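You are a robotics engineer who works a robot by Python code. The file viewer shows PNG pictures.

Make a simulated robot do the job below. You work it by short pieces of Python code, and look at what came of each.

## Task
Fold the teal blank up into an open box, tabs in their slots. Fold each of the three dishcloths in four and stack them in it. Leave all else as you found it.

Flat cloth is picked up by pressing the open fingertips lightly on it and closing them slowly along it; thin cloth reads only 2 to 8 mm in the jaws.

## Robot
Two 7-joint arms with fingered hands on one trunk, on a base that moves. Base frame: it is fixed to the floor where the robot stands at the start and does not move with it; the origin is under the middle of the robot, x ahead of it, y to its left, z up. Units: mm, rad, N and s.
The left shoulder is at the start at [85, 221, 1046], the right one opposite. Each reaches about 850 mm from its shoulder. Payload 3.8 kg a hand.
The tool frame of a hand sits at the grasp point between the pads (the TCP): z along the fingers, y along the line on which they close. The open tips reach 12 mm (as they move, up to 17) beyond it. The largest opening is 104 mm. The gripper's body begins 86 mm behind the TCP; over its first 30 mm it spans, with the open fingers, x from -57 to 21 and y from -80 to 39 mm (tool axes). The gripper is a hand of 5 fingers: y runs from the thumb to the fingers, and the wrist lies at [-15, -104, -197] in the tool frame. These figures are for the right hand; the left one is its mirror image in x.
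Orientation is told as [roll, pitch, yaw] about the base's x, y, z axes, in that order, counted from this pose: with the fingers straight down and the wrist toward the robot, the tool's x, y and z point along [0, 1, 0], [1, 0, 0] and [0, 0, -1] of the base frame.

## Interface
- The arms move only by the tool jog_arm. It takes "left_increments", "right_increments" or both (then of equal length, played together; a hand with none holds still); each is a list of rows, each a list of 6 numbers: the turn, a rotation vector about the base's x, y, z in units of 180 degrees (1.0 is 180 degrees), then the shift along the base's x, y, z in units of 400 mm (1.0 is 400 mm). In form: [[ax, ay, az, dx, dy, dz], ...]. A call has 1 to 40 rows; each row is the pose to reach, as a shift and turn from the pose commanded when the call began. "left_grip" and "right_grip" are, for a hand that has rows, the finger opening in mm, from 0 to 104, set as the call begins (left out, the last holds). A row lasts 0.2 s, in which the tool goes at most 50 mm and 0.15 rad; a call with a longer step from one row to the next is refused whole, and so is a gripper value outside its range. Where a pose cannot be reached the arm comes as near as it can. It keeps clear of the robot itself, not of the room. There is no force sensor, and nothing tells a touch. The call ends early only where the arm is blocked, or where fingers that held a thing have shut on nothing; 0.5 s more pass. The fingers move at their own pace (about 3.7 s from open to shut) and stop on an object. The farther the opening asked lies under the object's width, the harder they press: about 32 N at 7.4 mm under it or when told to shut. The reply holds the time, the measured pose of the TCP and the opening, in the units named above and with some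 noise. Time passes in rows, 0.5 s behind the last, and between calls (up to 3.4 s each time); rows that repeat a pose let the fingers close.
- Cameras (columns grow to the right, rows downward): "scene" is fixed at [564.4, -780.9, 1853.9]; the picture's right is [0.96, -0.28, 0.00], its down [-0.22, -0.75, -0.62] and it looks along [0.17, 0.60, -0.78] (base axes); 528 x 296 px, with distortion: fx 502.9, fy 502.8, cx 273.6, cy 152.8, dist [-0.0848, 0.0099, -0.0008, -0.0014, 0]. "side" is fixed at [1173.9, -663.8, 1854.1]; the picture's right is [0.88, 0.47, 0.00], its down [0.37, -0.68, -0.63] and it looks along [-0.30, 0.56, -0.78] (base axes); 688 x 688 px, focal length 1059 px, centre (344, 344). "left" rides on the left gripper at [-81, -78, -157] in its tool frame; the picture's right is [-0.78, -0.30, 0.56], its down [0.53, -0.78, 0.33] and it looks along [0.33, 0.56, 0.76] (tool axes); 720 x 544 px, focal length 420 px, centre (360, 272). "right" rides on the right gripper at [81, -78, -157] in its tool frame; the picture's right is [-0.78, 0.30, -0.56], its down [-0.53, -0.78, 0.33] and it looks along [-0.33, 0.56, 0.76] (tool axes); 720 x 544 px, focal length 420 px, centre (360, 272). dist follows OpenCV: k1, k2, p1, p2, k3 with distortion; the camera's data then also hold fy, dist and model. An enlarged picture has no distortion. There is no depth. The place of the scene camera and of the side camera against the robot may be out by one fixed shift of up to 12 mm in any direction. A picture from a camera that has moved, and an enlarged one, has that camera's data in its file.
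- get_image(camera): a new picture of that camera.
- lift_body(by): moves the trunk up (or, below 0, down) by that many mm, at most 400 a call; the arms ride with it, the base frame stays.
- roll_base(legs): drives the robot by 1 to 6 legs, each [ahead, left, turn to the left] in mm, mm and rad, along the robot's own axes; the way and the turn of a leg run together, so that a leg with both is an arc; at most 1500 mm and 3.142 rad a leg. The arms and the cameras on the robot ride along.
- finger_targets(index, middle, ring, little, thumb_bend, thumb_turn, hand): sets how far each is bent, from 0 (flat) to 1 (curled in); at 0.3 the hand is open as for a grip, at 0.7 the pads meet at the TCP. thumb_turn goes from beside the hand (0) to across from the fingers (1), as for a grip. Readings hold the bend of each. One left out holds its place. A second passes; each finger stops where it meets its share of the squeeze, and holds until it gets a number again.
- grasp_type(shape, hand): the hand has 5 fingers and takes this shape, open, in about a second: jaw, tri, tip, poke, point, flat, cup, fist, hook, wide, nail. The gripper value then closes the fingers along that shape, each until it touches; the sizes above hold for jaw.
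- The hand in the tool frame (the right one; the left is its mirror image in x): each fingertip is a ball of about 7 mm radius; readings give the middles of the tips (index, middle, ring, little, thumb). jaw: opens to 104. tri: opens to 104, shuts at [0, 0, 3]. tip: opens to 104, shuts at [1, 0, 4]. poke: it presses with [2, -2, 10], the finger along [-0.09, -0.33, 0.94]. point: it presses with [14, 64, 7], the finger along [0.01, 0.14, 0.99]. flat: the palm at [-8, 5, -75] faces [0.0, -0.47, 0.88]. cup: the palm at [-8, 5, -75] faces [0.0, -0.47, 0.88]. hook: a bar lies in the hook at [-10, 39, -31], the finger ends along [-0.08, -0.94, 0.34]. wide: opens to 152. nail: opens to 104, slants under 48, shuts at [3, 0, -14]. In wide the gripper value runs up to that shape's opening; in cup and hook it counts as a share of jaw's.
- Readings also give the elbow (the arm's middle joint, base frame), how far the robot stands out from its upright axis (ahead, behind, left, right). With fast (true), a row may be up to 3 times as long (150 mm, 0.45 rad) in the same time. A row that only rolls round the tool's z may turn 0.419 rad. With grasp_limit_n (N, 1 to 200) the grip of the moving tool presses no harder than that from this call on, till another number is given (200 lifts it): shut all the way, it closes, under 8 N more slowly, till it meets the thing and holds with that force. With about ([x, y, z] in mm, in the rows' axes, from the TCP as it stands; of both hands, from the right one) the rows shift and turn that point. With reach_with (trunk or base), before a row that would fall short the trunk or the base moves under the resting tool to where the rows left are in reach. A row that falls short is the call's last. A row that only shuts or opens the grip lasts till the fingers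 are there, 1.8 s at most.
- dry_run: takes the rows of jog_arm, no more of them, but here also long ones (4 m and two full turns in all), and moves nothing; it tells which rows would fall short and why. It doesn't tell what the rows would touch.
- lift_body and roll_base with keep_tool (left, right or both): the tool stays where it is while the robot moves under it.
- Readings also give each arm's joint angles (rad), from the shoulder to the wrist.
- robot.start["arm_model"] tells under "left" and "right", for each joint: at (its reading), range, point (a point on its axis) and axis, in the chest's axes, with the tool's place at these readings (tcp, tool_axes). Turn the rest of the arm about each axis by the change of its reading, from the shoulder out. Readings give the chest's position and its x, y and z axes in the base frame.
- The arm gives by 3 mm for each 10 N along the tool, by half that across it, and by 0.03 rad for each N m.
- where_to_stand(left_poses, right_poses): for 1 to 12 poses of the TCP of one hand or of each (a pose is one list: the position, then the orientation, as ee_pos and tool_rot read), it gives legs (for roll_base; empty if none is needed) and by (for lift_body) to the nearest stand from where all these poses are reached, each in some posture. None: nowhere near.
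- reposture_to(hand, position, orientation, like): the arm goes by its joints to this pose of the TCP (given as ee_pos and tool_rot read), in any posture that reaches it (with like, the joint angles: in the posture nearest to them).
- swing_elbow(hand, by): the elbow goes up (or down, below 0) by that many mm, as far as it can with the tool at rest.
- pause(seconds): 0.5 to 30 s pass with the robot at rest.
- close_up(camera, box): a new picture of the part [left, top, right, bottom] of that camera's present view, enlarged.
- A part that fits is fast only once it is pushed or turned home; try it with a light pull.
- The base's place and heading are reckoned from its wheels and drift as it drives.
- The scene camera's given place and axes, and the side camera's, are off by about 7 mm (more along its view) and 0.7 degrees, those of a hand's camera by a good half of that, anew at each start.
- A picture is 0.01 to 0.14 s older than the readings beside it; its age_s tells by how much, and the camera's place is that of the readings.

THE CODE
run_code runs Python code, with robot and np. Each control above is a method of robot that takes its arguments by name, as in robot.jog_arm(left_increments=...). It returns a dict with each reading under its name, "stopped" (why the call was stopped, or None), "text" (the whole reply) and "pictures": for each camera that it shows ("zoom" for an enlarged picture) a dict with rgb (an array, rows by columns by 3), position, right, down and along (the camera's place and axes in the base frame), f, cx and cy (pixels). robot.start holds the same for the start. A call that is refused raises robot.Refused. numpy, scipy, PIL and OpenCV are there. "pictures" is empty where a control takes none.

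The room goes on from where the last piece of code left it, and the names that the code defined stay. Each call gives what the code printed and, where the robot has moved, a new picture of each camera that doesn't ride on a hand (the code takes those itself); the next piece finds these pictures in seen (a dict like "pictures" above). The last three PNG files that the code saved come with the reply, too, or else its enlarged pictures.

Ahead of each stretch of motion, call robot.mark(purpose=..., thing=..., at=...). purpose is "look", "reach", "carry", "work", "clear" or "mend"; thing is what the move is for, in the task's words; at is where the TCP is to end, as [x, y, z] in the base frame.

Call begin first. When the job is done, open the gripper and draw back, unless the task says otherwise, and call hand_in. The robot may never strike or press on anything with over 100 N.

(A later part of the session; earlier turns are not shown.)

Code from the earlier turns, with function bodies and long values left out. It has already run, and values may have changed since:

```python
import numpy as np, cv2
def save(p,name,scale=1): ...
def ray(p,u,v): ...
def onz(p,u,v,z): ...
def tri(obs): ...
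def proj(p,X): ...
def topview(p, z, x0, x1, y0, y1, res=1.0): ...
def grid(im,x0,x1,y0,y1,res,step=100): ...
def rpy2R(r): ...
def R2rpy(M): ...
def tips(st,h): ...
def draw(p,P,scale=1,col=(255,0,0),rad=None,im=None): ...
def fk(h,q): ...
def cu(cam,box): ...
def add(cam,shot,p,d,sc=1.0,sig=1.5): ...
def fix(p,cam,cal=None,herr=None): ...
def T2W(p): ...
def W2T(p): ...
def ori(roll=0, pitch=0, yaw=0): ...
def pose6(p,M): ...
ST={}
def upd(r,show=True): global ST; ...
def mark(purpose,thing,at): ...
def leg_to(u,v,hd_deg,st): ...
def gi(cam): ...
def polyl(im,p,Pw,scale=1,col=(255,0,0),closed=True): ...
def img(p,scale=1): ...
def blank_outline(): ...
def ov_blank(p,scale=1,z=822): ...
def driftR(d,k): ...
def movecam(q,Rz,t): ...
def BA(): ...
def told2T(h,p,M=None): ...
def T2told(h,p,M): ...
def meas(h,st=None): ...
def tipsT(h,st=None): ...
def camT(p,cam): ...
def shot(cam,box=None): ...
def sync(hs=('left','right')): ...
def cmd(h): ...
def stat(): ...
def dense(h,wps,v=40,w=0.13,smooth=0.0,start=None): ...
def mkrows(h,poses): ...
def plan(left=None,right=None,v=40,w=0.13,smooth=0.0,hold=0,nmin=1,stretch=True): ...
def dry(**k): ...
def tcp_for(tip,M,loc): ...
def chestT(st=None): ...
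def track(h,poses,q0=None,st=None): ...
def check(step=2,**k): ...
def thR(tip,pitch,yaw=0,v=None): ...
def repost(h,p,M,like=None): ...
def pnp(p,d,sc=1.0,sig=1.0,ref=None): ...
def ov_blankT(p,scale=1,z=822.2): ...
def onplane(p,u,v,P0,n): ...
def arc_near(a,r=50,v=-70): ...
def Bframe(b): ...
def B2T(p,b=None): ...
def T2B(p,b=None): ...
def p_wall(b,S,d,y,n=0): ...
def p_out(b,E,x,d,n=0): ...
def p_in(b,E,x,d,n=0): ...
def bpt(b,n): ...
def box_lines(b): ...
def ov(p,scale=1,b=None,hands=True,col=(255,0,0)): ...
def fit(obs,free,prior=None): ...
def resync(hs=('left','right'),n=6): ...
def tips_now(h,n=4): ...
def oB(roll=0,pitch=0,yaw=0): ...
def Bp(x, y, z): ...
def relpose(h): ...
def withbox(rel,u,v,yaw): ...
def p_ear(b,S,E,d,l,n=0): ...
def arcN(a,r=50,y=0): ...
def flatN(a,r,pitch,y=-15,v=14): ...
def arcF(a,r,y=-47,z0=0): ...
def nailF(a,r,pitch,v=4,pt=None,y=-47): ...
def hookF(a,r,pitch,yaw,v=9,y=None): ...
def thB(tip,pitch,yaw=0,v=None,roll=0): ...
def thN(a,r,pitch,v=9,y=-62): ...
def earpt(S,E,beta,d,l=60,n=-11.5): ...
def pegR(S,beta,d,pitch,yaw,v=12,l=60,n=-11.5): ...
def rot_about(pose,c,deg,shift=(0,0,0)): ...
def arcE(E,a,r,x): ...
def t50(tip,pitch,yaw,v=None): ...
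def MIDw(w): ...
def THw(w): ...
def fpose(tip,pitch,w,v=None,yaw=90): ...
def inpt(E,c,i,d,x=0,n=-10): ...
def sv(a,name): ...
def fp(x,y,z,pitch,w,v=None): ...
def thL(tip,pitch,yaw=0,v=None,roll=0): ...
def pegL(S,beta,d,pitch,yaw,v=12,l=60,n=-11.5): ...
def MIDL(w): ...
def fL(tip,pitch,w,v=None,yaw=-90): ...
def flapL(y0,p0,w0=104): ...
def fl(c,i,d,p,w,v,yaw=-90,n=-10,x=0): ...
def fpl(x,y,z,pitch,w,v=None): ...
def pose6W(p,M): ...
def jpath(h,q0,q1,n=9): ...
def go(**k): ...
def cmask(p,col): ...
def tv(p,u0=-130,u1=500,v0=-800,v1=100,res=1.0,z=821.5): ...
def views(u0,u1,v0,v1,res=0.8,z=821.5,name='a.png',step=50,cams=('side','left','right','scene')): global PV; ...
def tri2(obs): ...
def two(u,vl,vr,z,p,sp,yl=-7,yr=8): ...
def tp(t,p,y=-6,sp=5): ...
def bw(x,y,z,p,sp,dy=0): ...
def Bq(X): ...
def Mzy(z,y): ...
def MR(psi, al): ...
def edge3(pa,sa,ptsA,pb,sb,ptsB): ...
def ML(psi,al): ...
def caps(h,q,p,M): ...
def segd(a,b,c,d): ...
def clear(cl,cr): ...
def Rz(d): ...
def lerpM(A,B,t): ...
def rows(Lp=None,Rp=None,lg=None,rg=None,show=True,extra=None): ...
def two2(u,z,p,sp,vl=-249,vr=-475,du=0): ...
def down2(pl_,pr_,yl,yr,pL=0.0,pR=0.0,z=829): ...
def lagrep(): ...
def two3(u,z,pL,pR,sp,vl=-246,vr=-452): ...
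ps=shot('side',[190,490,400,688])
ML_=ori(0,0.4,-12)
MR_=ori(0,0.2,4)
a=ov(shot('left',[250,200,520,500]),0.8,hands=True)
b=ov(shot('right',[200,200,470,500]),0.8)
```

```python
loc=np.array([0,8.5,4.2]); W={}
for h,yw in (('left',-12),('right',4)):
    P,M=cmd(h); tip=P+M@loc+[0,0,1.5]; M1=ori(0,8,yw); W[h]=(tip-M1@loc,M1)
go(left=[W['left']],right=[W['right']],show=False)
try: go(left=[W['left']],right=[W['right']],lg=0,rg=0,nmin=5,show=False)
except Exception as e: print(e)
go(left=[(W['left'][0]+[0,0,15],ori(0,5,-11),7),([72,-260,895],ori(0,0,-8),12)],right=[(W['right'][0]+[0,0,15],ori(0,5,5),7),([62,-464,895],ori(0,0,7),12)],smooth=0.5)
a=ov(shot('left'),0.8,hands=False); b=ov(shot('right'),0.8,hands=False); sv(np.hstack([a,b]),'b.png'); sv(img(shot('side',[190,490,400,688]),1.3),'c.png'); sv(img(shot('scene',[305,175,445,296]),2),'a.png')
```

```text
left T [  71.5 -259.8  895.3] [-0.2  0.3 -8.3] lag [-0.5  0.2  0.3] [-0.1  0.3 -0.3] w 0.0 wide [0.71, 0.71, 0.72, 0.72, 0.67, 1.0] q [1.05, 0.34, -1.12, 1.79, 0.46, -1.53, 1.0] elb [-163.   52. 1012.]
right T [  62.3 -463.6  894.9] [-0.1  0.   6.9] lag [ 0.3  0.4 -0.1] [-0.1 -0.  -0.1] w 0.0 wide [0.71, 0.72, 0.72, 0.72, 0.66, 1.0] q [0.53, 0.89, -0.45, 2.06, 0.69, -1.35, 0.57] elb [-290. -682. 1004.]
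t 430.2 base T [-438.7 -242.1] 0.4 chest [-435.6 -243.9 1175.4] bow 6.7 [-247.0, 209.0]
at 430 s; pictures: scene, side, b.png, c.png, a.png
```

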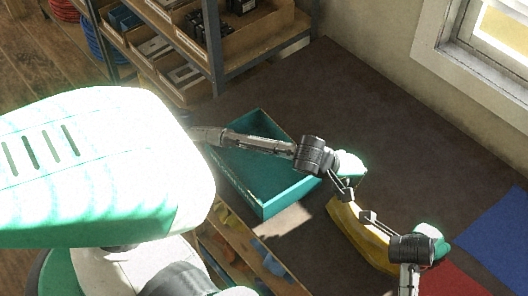

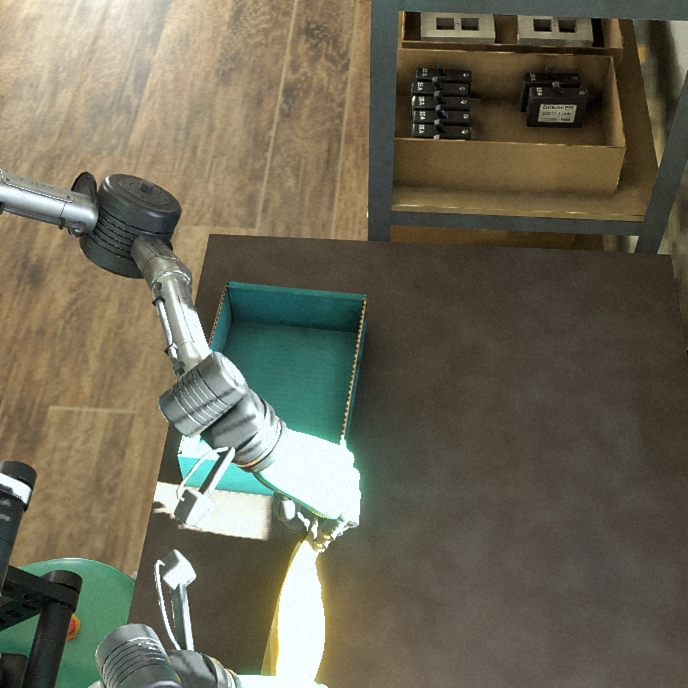

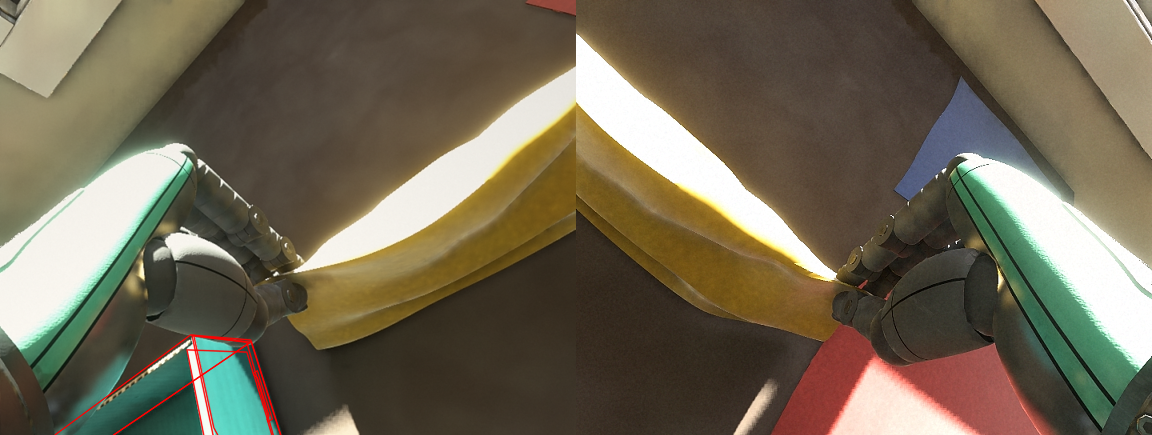

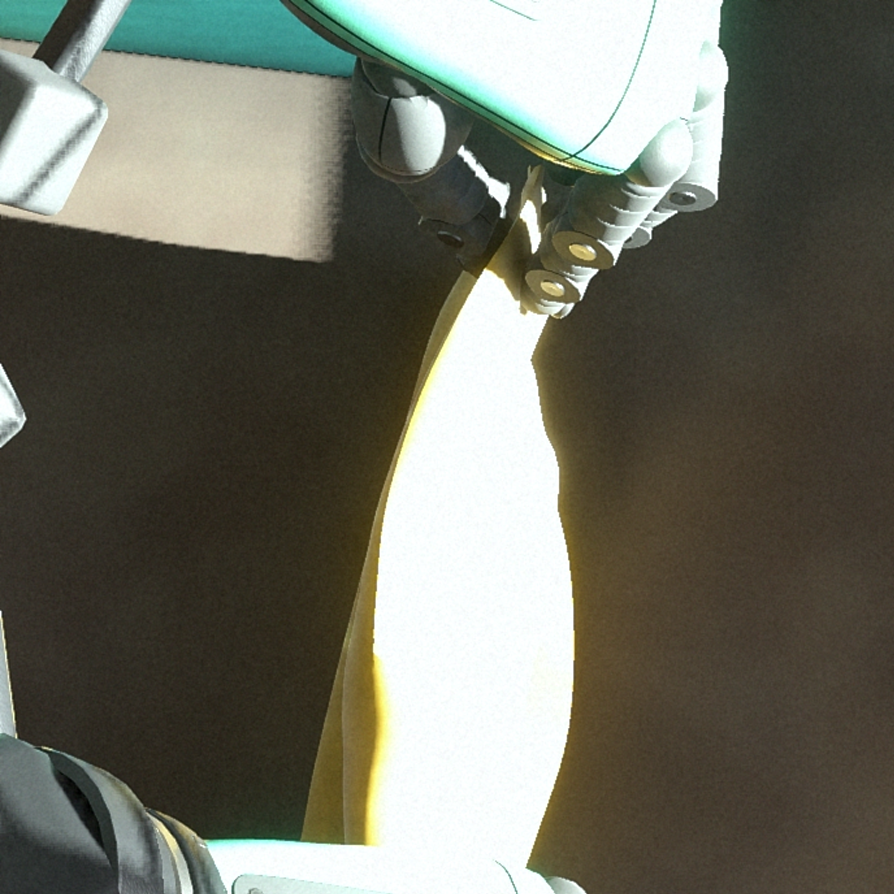

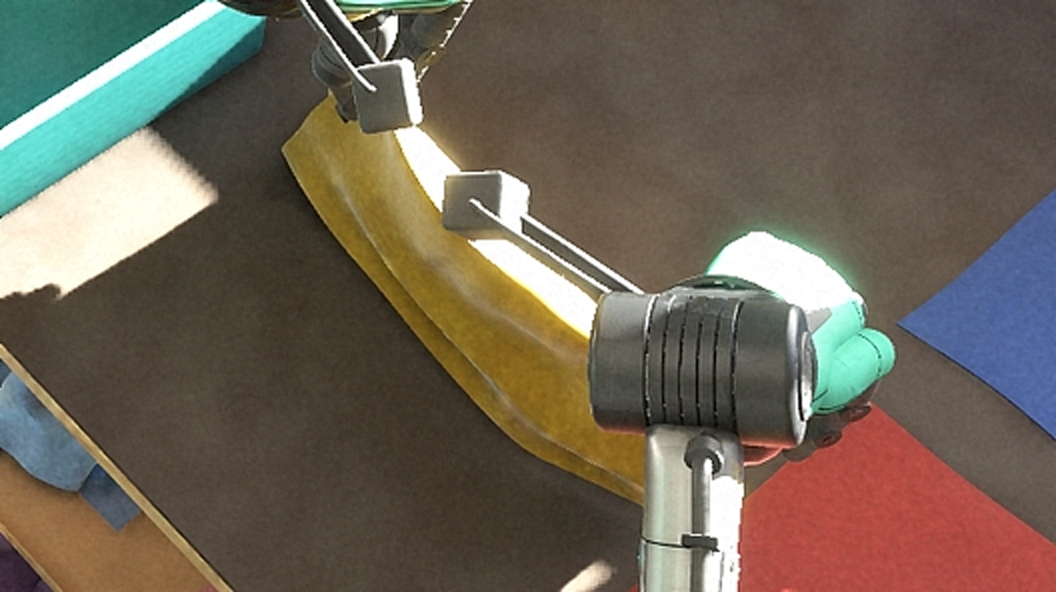

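```python
go(left=[([68,-254,1035],ori(0,-12,-7),16)],right=[([66,-458,1035],ori(0,-12,8),16)])
a=ov(shot('left'),0.8,hands=False); b=ov(shot('right'),0.8,hands=False); sv(np.hstack([a,b]),'b.png'); sv(img(shot('side',[190,420,420,688]),1.3),'c.png'); sv(img(shot('scene',[290,120,490,280]),2),'a.png')
```

```text
left T [  68.4 -253.5 1035.1] [ -0.  -12.1  -7. ] lag [0.4 0.5 0.1] [-0.  -0.1  0. ] w 0.0 wide [0.71, 0.71, 0.72, 0.72, 0.67, 1.0] q [1.21, 0.34, -1.01, 1.99, 0.44, -1.72, 1.02] elb [-140.   54. 1054.]
right T [  66.7 -458.3 1035.3] [ -0.3 -12.    8. ] lag [ 0.7 -0.3  0.3] [-0.3 -0.  -0.1] w 0.0 wide [0.71, 0.72, 0.72, 0.72, 0.66, 1.0] q [0.7, 0.92, -0.31, 2.22, 0.78, -1.47, 0.58] elb [-268. -691. 1033.]
t 432.8 base T [-438.6 -242. ] 0.4 chest [-435.7 -243.9 1175.6] bow 6.6 [-247.0, 209.0]
at 434 s; pictures: scene, side, b.png, c.png, a.png
```

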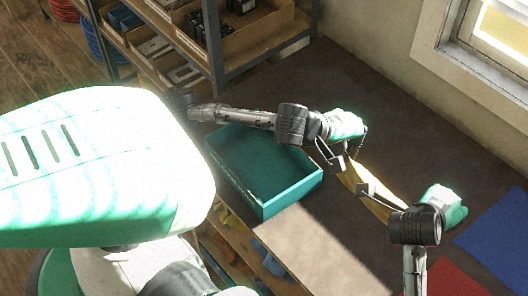

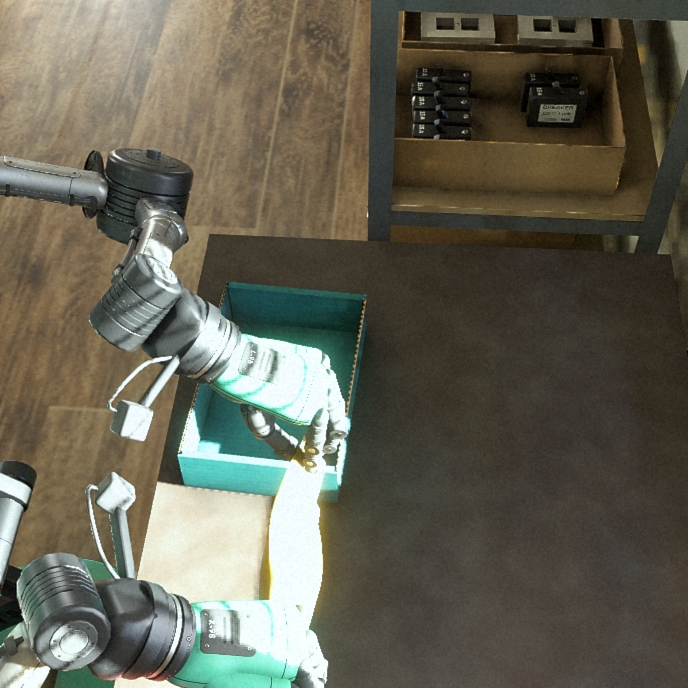

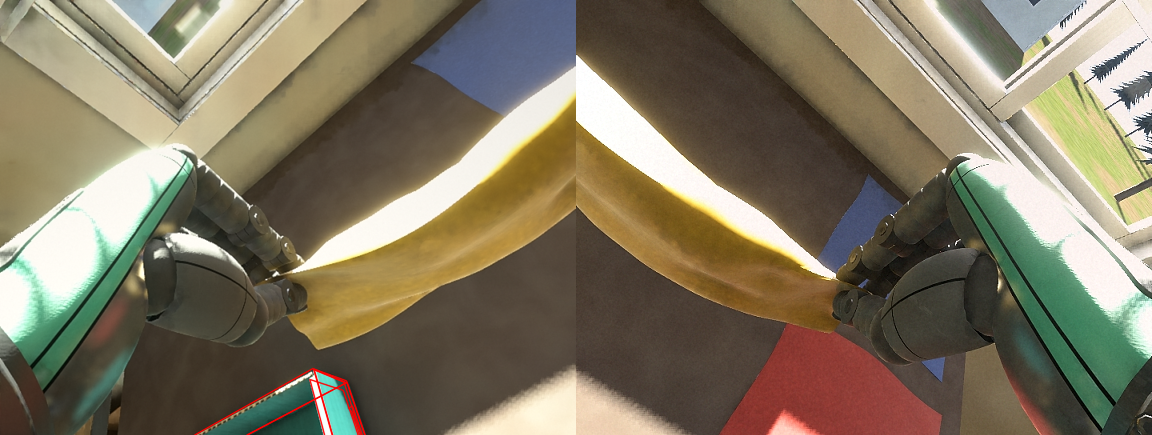

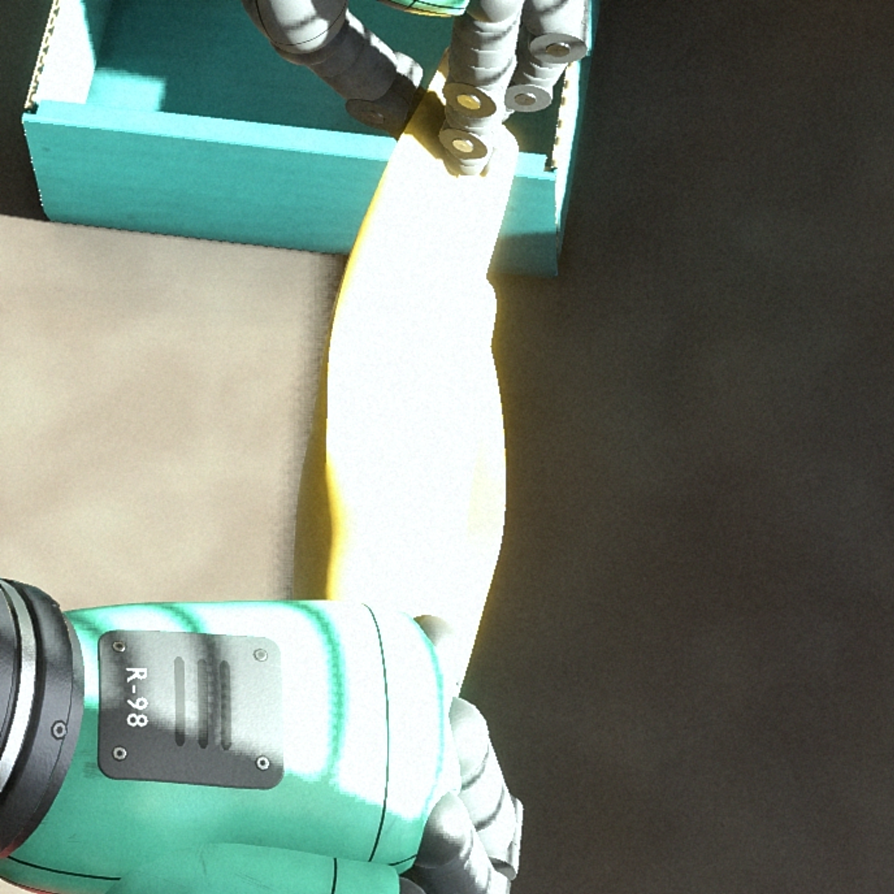

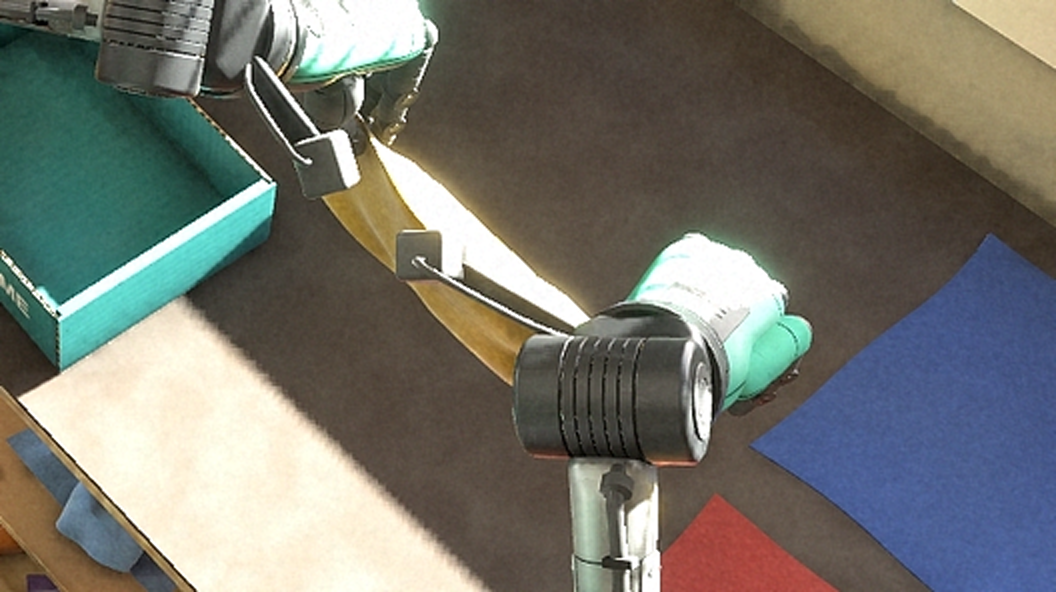

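```python
def two4(u,z,p,sp,vl=-256,vr=-460,yl=-7,yr=8): return ([u,vl,z],ori(0,p,yl),sp),([u,vr,z],ori(0,p,yr),sp)
path=[two4(-10,950,4,22),two4(-42,900,12,16),two4(-10,868,8,12),two4(18,846,4,9),two4(20,830,2,4)]
check(step=3,left=[a for a,b in path],right=[b for a,b in path],smooth=0.6)
for h,v,y in (('left',-256,-7),('right',-460,8)):
    for uf,p in ((-60,0),(-80,10),(-98,18)):
        M=ori(0,p,y); t=np.array([uf,v,828])-M@np.array([0,8.5,4.2]); o=track(h,[(t,M)]*3)[-1]; print(h,uf,p,o[0].round(2),round(o[1],1),o[2].round(),round(o[3]))
sv(img(shot('scene',[230,170,420,296]),2),'a.png')
```

```text
left
  0 [  53. -254. 1019.] [1.19, 0.35, -1.02, 2.01, 0.47, -1.74, 1.04] err 0.0 elb [-146.   63. 1049.] d 384
  3 [   9. -256.  971.] [1.16, 0.38, -1.1, 2.05, 0.58, -1.78, 1.13] err 0.0 elb [-152.   70. 1042.] d 374
  6 [ -24. -256.  928.] [1.15, 0.41, -1.19, 2.06, 0.68, -1.76, 1.22] err 0.0 elb [-156.   77. 1039.] d 372
  9 [ -34. -256.  892.] [1.13, 0.43, -1.25, 2.03, 0.69, -1.71, 1.24] err 0.0 elb [-162.   81. 1032.] d 379
  12 [  -9. -256.  868.] [1.11, 0.44, -1.29, 1.96, 0.6, -1.6, 1.22] err 0.0 elb [-165.   83. 1027.] d 395
  15 [  12. -256.  851.] [1.1, 0.44, -1.32, 1.91, 0.53, -1.52, 1.21] err 0.0 elb [-168.   83. 1023.] d 408
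  18 [  19. -256.  838.] [1.08, 0.44, -1.35, 1.89, 0.48, -1.47, 1.22] err 0.0 elb [-171.   84. 1019.] d 413
  20 [  20. -256.  830.] [1.07, 0.44, -1.36, 1.88, 0.45, -1.45, 1.23] err 0.0 elb [-173.   85. 1016.] d 414
right
  0 [  52. -458. 1019.] [0.64, 0.95, -0.3, 2.25, 0.8, -1.48, 0.61] err 0.0 elb [-283. -690. 1031.] d 321
  3 [   8. -460.  970.] [0.51, 1.0, -0.29, 2.31, 0.85, -1.53, 0.64] err 0.0 elb [-305. -699. 1030.] d 306
  6 [ -25. -460.  927.] [0.42, 1.03, -0.32, 2.33, 0.87, -1.54, 0.67] err 0.0 elb [-321. -703. 1028.] d 302
  9 [ -34. -460.  892.] [0.37, 1.02, -0.36, 2.3, 0.83, -1.51, 0.66] err 0.0 elb [-329. -702. 1022.] d 309
  12 [  -9. -460.  868.] [0.35, 0.98, -0.41, 2.22, 0.74, -1.41, 0.63] err 0.0 elb [-329. -695. 1011.] d 329
  15 [  12. -460.  851.] [0.35, 0.95, -0.43, 2.16, 0.67, -1.32, 0.61] err 0.0 elb [-328. -688. 1002.] d 346
  18 [  19. -460.  838.] [0.32, 0.94, -0.45, 2.14, 0.62, -1.26, 0.61] err 0.0 elb [-332. -686.  998.] d 352
  20 [  20. -460.  830.] [0.3, 0.94, -0.45, 2.13, 0.59, -1.22, 0.62] err 0.0 elb [-336. -686.  996.] d 353
left -60 0 [ 0.8  0.5 -1.3  2.2  0.2 -1.6  1.3] 0.0 [-216.   94.  971.] 343
left -80 10 [ 0.8  0.4 -1.3  2.1  0.4 -1.7  1.2] 0.0 [-210.   84.  972.] 351
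left -98 18 [ 0.9  0.4 -1.3  2.1  0.6 -1.8  1.3] 0.0 [-199.   80.  981.] 359
right -60 0 [ 0.1  1.4 -0.5  2.4  0.5 -1.   1. ] 0.0 [-374. -741. 1095.] 270
right -80 10 [ 0.1  1.2 -0.4  2.4  0.7 -1.2  0.8] 0.0 [-371. -732. 1068.] 276
right -98 18 [ 0.2  1.2 -0.4  2.4  0.8 -1.4  0.8] 0.0 [-362. -725. 1053.] 283
at 434 s; pictures: a.png
```

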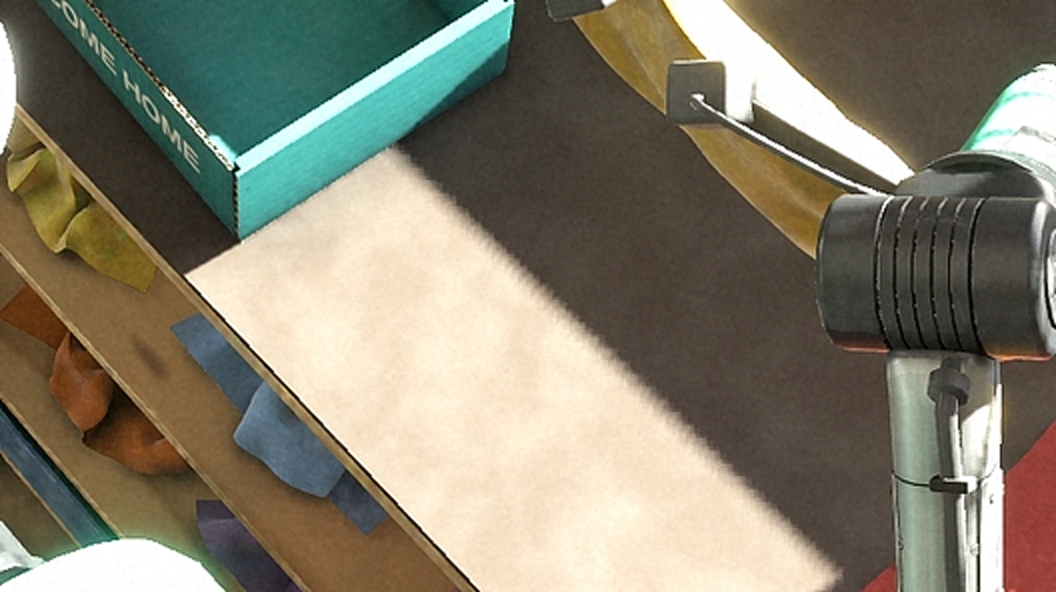

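```python
mark('mend','yellow dishcloth',[66,-458,1035])
upd(robot.lift_body(by=70,keep_tool='both')); sync()
check(step=6,left=[a for a,b in path],right=[b for a,b in path],smooth=0.6)
for h,v,y in (('left',-256,-7),('right',-460,8)):
    for uf,p in ((-60,0),(-80,8),(-98,14)):
        M=ori(0,p,y); t=np.array([uf,v,828])-M@np.array([0,8.5,4.2]); o=track(h,[(t,M)]*3)[-1]; print(h,uf,p,o[0].round(2),round(o[1],1),o[2].round(),round(o[3]))
```

```text
left T [  68.7 -254.  1034. ] [ -0.  -12.   -6.9] lag [ 0.7  0.  -1. ] [0.  0.  0.1] w 0.0 wide [0.71, 0.71, 0.72, 0.72, 0.67, 1.0] q [1.06, 0.39, -1.13, 1.92, 0.35, -1.54, 1.07] elb [-173.   66. 1106.]
right T [  66.8 -457.9 1034.4] [ -0.2 -12.    8. ] lag [ 0.8  0.1 -0.6] [-0.2 -0.  -0.1] w 0.0 wide [0.71, 0.72, 0.72, 0.72, 0.66, 1.0] q [0.5, 0.93, -0.39, 2.15, 0.65, -1.27, 0.6] elb [-307. -691. 1089.]
t 435.4 base T [-438.6 -242. ] 0.4 chest [-453.5 -244.1 1245.9] bow 3.1 [-317.0, 139.0]
left
  0 [  54. -254. 1018.] [1.04, 0.4, -1.13, 1.93, 0.38, -1.56, 1.08] err 0.0 elb [-179.   75. 1100.] d 402
  6 [ -24. -256.  928.] [0.9, 0.4, -1.18, 1.94, 0.48, -1.63, 1.12] err 0.0 elb [-202.   73. 1067.] d 399
  12 [  -9. -256.  868.] [0.84, 0.39, -1.24, 1.8, 0.42, -1.47, 1.11] err 0.0 elb [-213.   70. 1054.] d 432
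  18 [  19. -256.  838.] [0.82, 0.38, -1.27, 1.7, 0.31, -1.33, 1.12] err 0.0 elb [-216.   66. 1048.] d 455
  20 [  20. -256.  830.] [0.81, 0.38, -1.29, 1.69, 0.28, -1.3, 1.13] err 0.0 elb [-219.   67. 1045.] d 457
right
  0 [  52. -458. 1018.] [0.45, 0.95, -0.39, 2.18, 0.66, -1.28, 0.61] err 0.0 elb [-319. -689. 1089.] d 341
  6 [ -25. -460.  927.] [0.3, 1.0, -0.45, 2.2, 0.72, -1.36, 0.65] err 0.0 elb [-347. -697. 1087.] d 335
  12 [  -9. -460.  868.] [0.28, 0.92, -0.54, 2.05, 0.62, -1.24, 0.61] err 0.0 elb [-347. -682. 1066.] d 372
  18 [  19. -460.  838.] [0.27, 0.86, -0.57, 1.94, 0.52, -1.09, 0.59] err 0.0 elb [-346. -670. 1052.] d 400
  20 [  20. -460.  830.] [0.25, 0.86, -0.57, 1.93, 0.49, -1.05, 0.59] err 0.0 elb [-349. -669. 1050.] d 403
left -60 0 [ 0.7  0.5 -1.4  2.   0.1 -1.4  1.3] 0.0 [-246.   93. 1033.] 390
left -80 8 [ 0.7  0.5 -1.4  2.   0.3 -1.5  1.2] 0.0 [-243.   88. 1033.] 390
left -98 14 [ 0.7  0.4 -1.3  2.   0.4 -1.6  1.2] 0.0 [-241.   84. 1033.] 391
right -60 0 [-0.1  1.1 -0.5  2.2  0.3 -1.   0.8] 0.0 [-410. -708. 1089.] 327
right -80 8 [-0.   1.1 -0.5  2.2  0.5 -1.1  0.8] 0.0 [-396. -711. 1095.] 325
right -98 14 [ 0.   1.1 -0.5  2.2  0.6 -1.2  0.8] 0.0 [-389. -711. 1097.] 324
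at 435 s; pictures: scene, side
```

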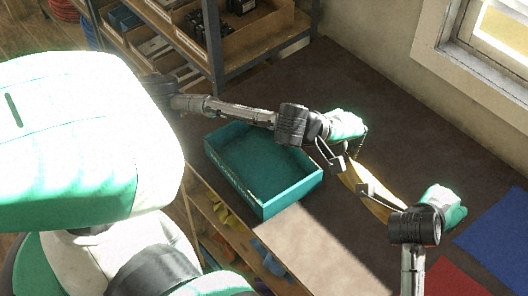

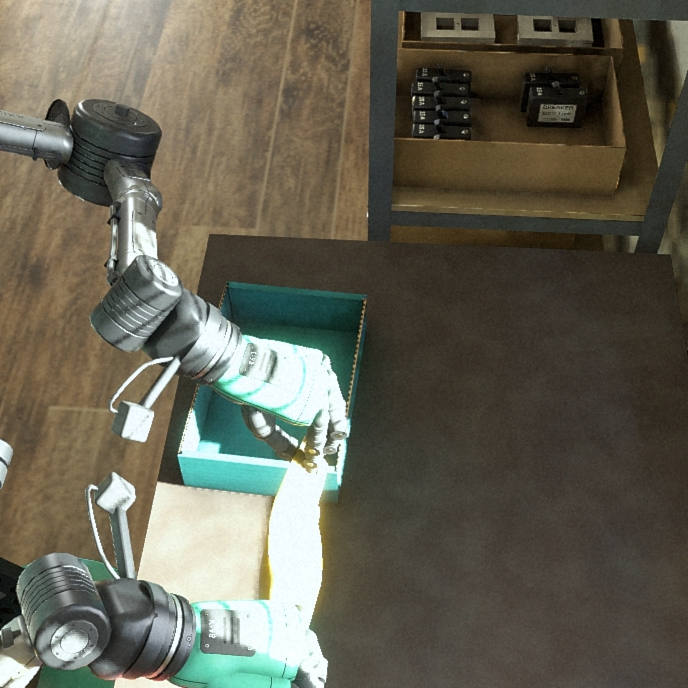

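```python
def two4(u,z,p,sp,vl=-250,vr=-454,yl=-7,yr=8): return ([u,vl,z],ori(0,p,yl),sp),([u,vr,z],ori(0,p,yr),sp)
path=[two4(-10,950,0,24),two4(-45,903,4,16),two4(-10,870,4,12),two4(20,850,4,9),two4(19,830.5,4,4)]
mark('mend','yellow dishcloth',path[-1][1][0])
go(left=[a for a,b in path],right=[b for a,b in path],smooth=0.5,show=False); lagrep()
views(-130,130,-520,-190,0.6,z=823); sv(img(shot('side',[170,490,380,688]),1.3),'c.png')
```

```text
left lag z 2.2 tool rot [-0.1 -0.3  0.1] tips z [829.8 826.9 830.9]
right lag z 5.4 tool rot [-0.5  0.1  0.2] tips z [831.5 832.3 834.6]
at 440 s; pictures: scene, side, a.png, c.png
```

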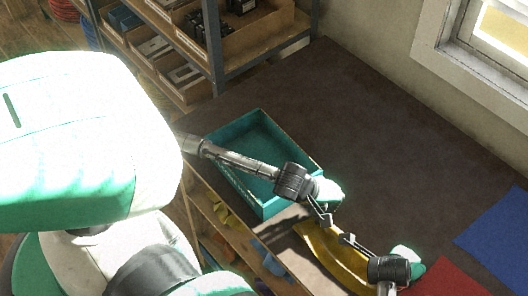

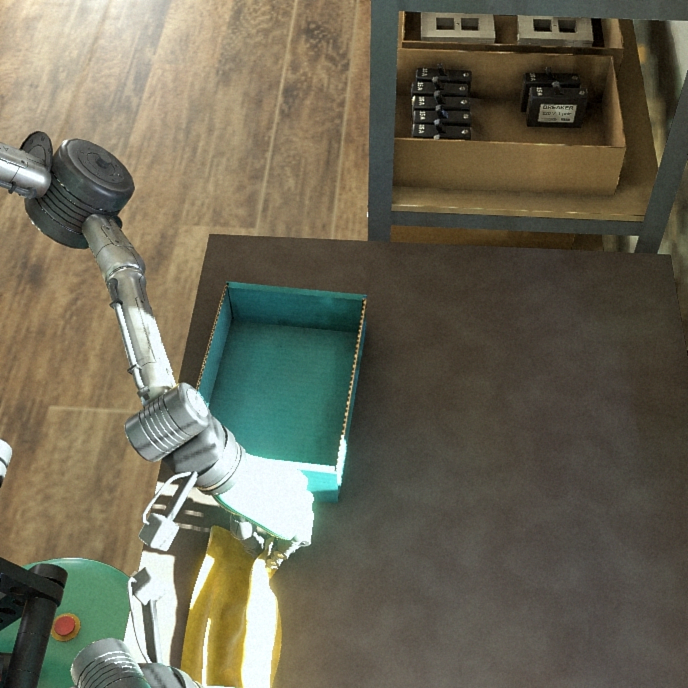

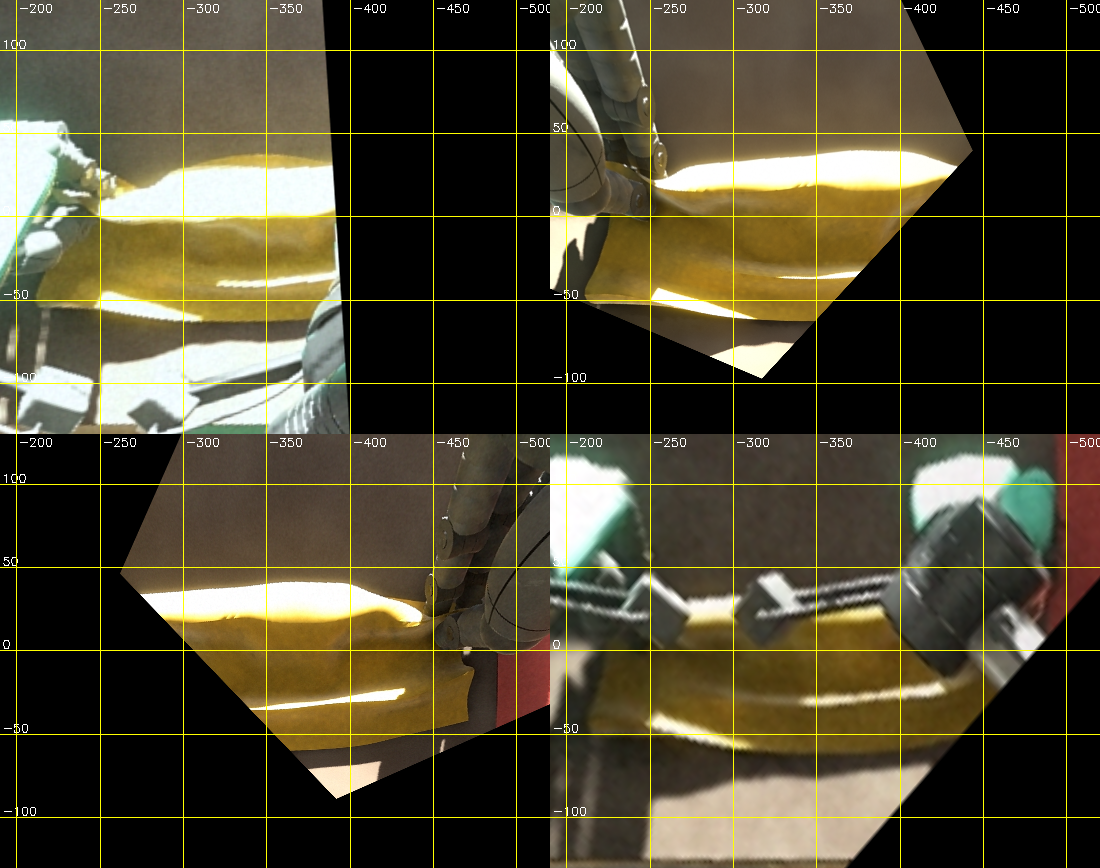

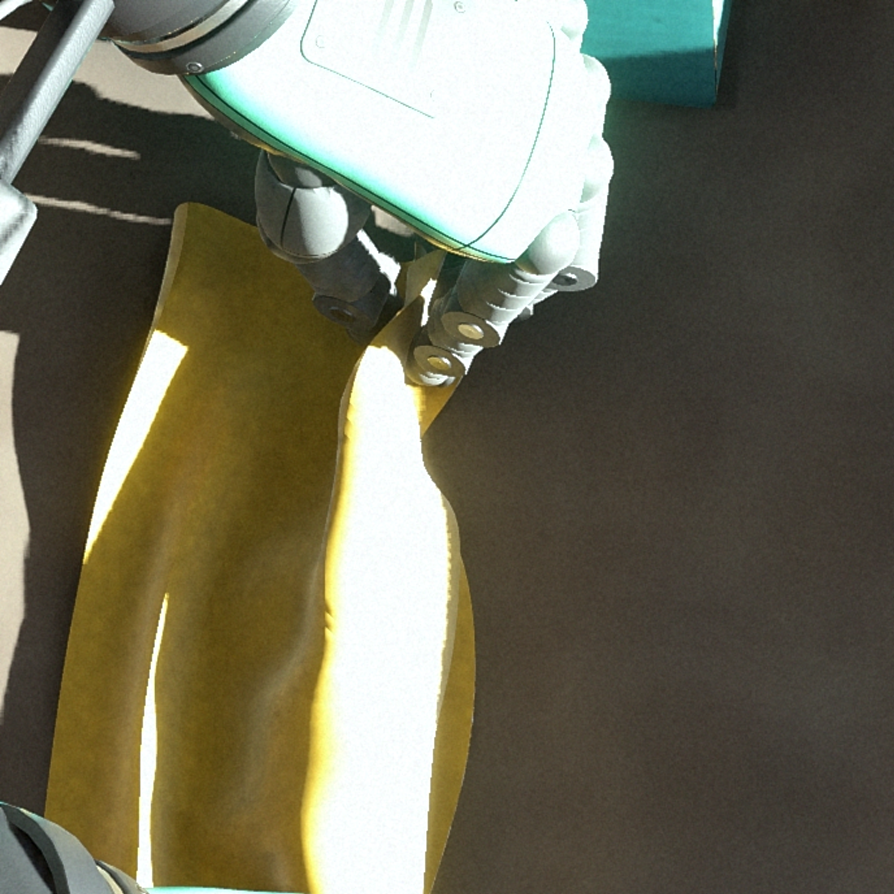

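```python
a,b=two4(19,829,1.5,3); b=([19,-454,831],b[1],3)
try: go(left=[a],right=[b],lg=40,rg=40,nmin=7,show=False)
except Exception as e: print(e)
lagrep(); print(ST['left_width'],ST['right_width'])
views(-130,130,-520,-190,0.6,z=823); sv(img(shot('side',[170,490,380,688]),1.3),'c.png')
a=ov(shot('left',[250,200,520,500]),0.8,hands=True); b=ov(shot('right',[200,200,470,500]),0.8); sv(np.hstack([a,b]),'b.png')
```

```text
left lag z 3.8 tool rot [-0.4  0.1  0.2] tips z [829.1 828.2 829.6]
right lag z 3.6 tool rot [-0.4  0.2 -0.3] tips z [830.5 830.2 832.2]
38.0 38.2
at 443 s; pictures: scene, side, a.png, c.png, b.png
```

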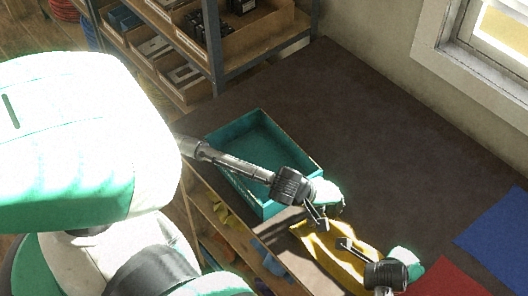

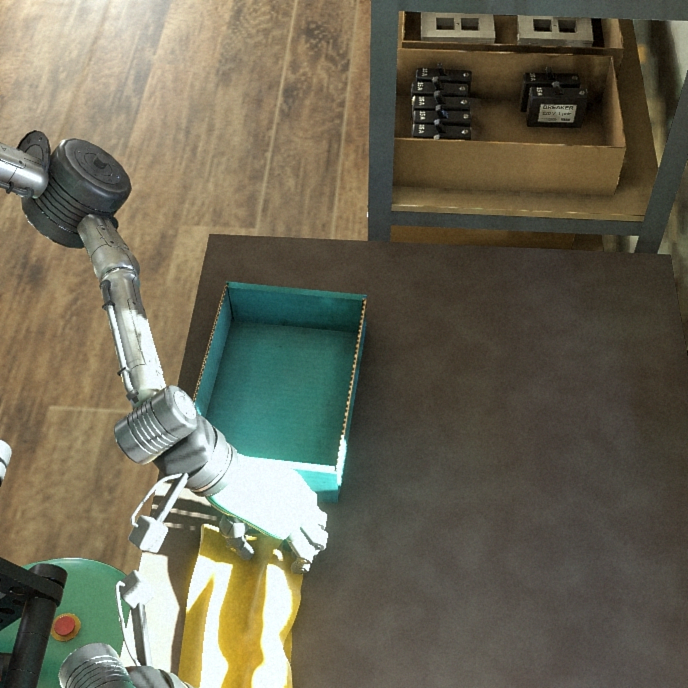

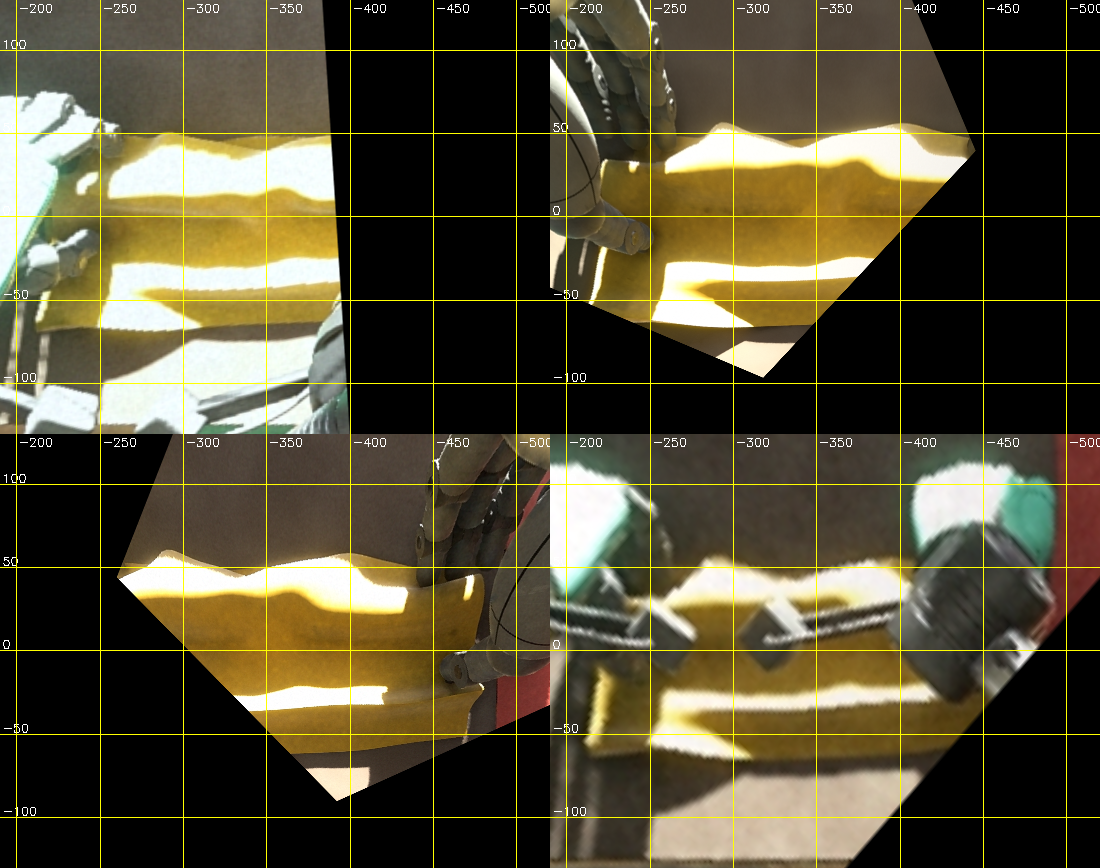

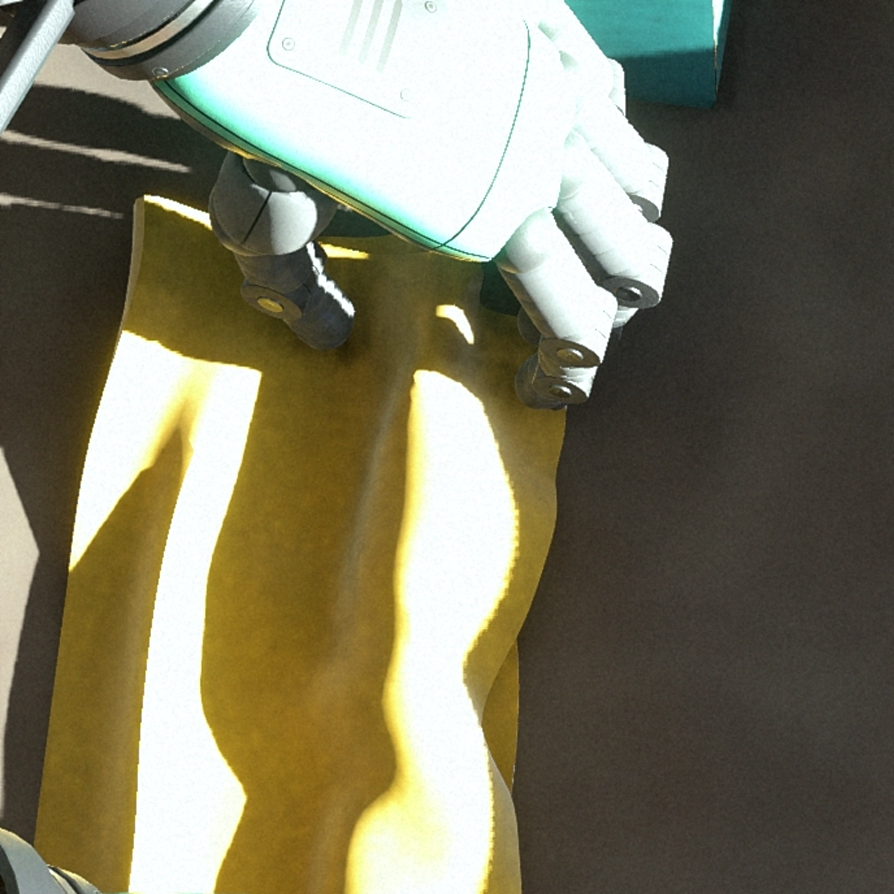

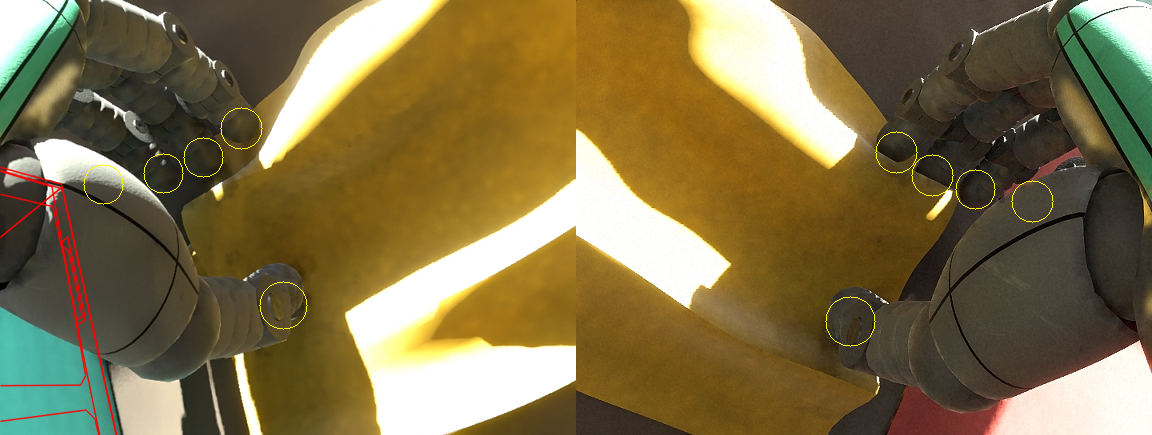

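```python
loc=np.array([0,26.5,4.2])
def ft(h,u,z,p,sp,v=None,yw=None):
    yw=yw if yw is not None else (-7 if h=='left' else 8); M=ori(0,p,yw); v=v if v is not None else FV[h]
    return (np.array([u,v,z])-M@loc,M,sp)
FV={h:(cmd(h)[0]+cmd(h)[1]@loc)[1] for h in ('left','right')}; print({h:(cmd(h)[0]+cmd(h)[1]@loc).round(1) for h in FV})
go(left=[ft('left',44,831,6,5),ft('left',32,831,6,6),ft('left',31,824,0.6,4)],right=[ft('right',44,833.5,6,5),ft('right',32,833.5,6,6),ft('right',31,826,0.6,4)],w=0.06,show=False)
lagrep(); print(tipsT('left').round(1),tipsT('right').round(1))
views(-130,130,-520,-190,0.6,z=823); sv(img(shot('side',[170,490,380,688]),1.3),'c.png')
a=ov(shot('left',[250,200,520,500]),0.8,hands=True); b=ov(shot('right',[200,200,470,500]),0.8); sv(np.hstack([a,b]),'b.png')
```

```text
{'left': array([  45.2, -253.2,  824.1]), 'right': array([  45.1, -450.3,  826.1])}
left lag z 4.4 tool rot [-0.5 -0.1  0.1] tips z [829.7 828.8 830.2]
right lag z 4.4 tool rot [-0.5  0.2 -0.1] tips z [830.6 830.2 832.4]
[[  30.5 -259.9  829.7]
 [  32.7 -242.8  828.8]
 [  34.9 -227.4  832.9]
 [  38.8 -211.2  845.2]
 [ -22.9 -246.8  830.2]] [[  29.8 -443.8  830.6]
 [  33.  -460.2  830.2]
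 [  36.3 -476.   834.5]
 [  40.1 -490.3  846.5]
 [ -22.8 -457.   832.4]]
at 445 s; pictures: scene, side, a.png, c.png, b.png
```

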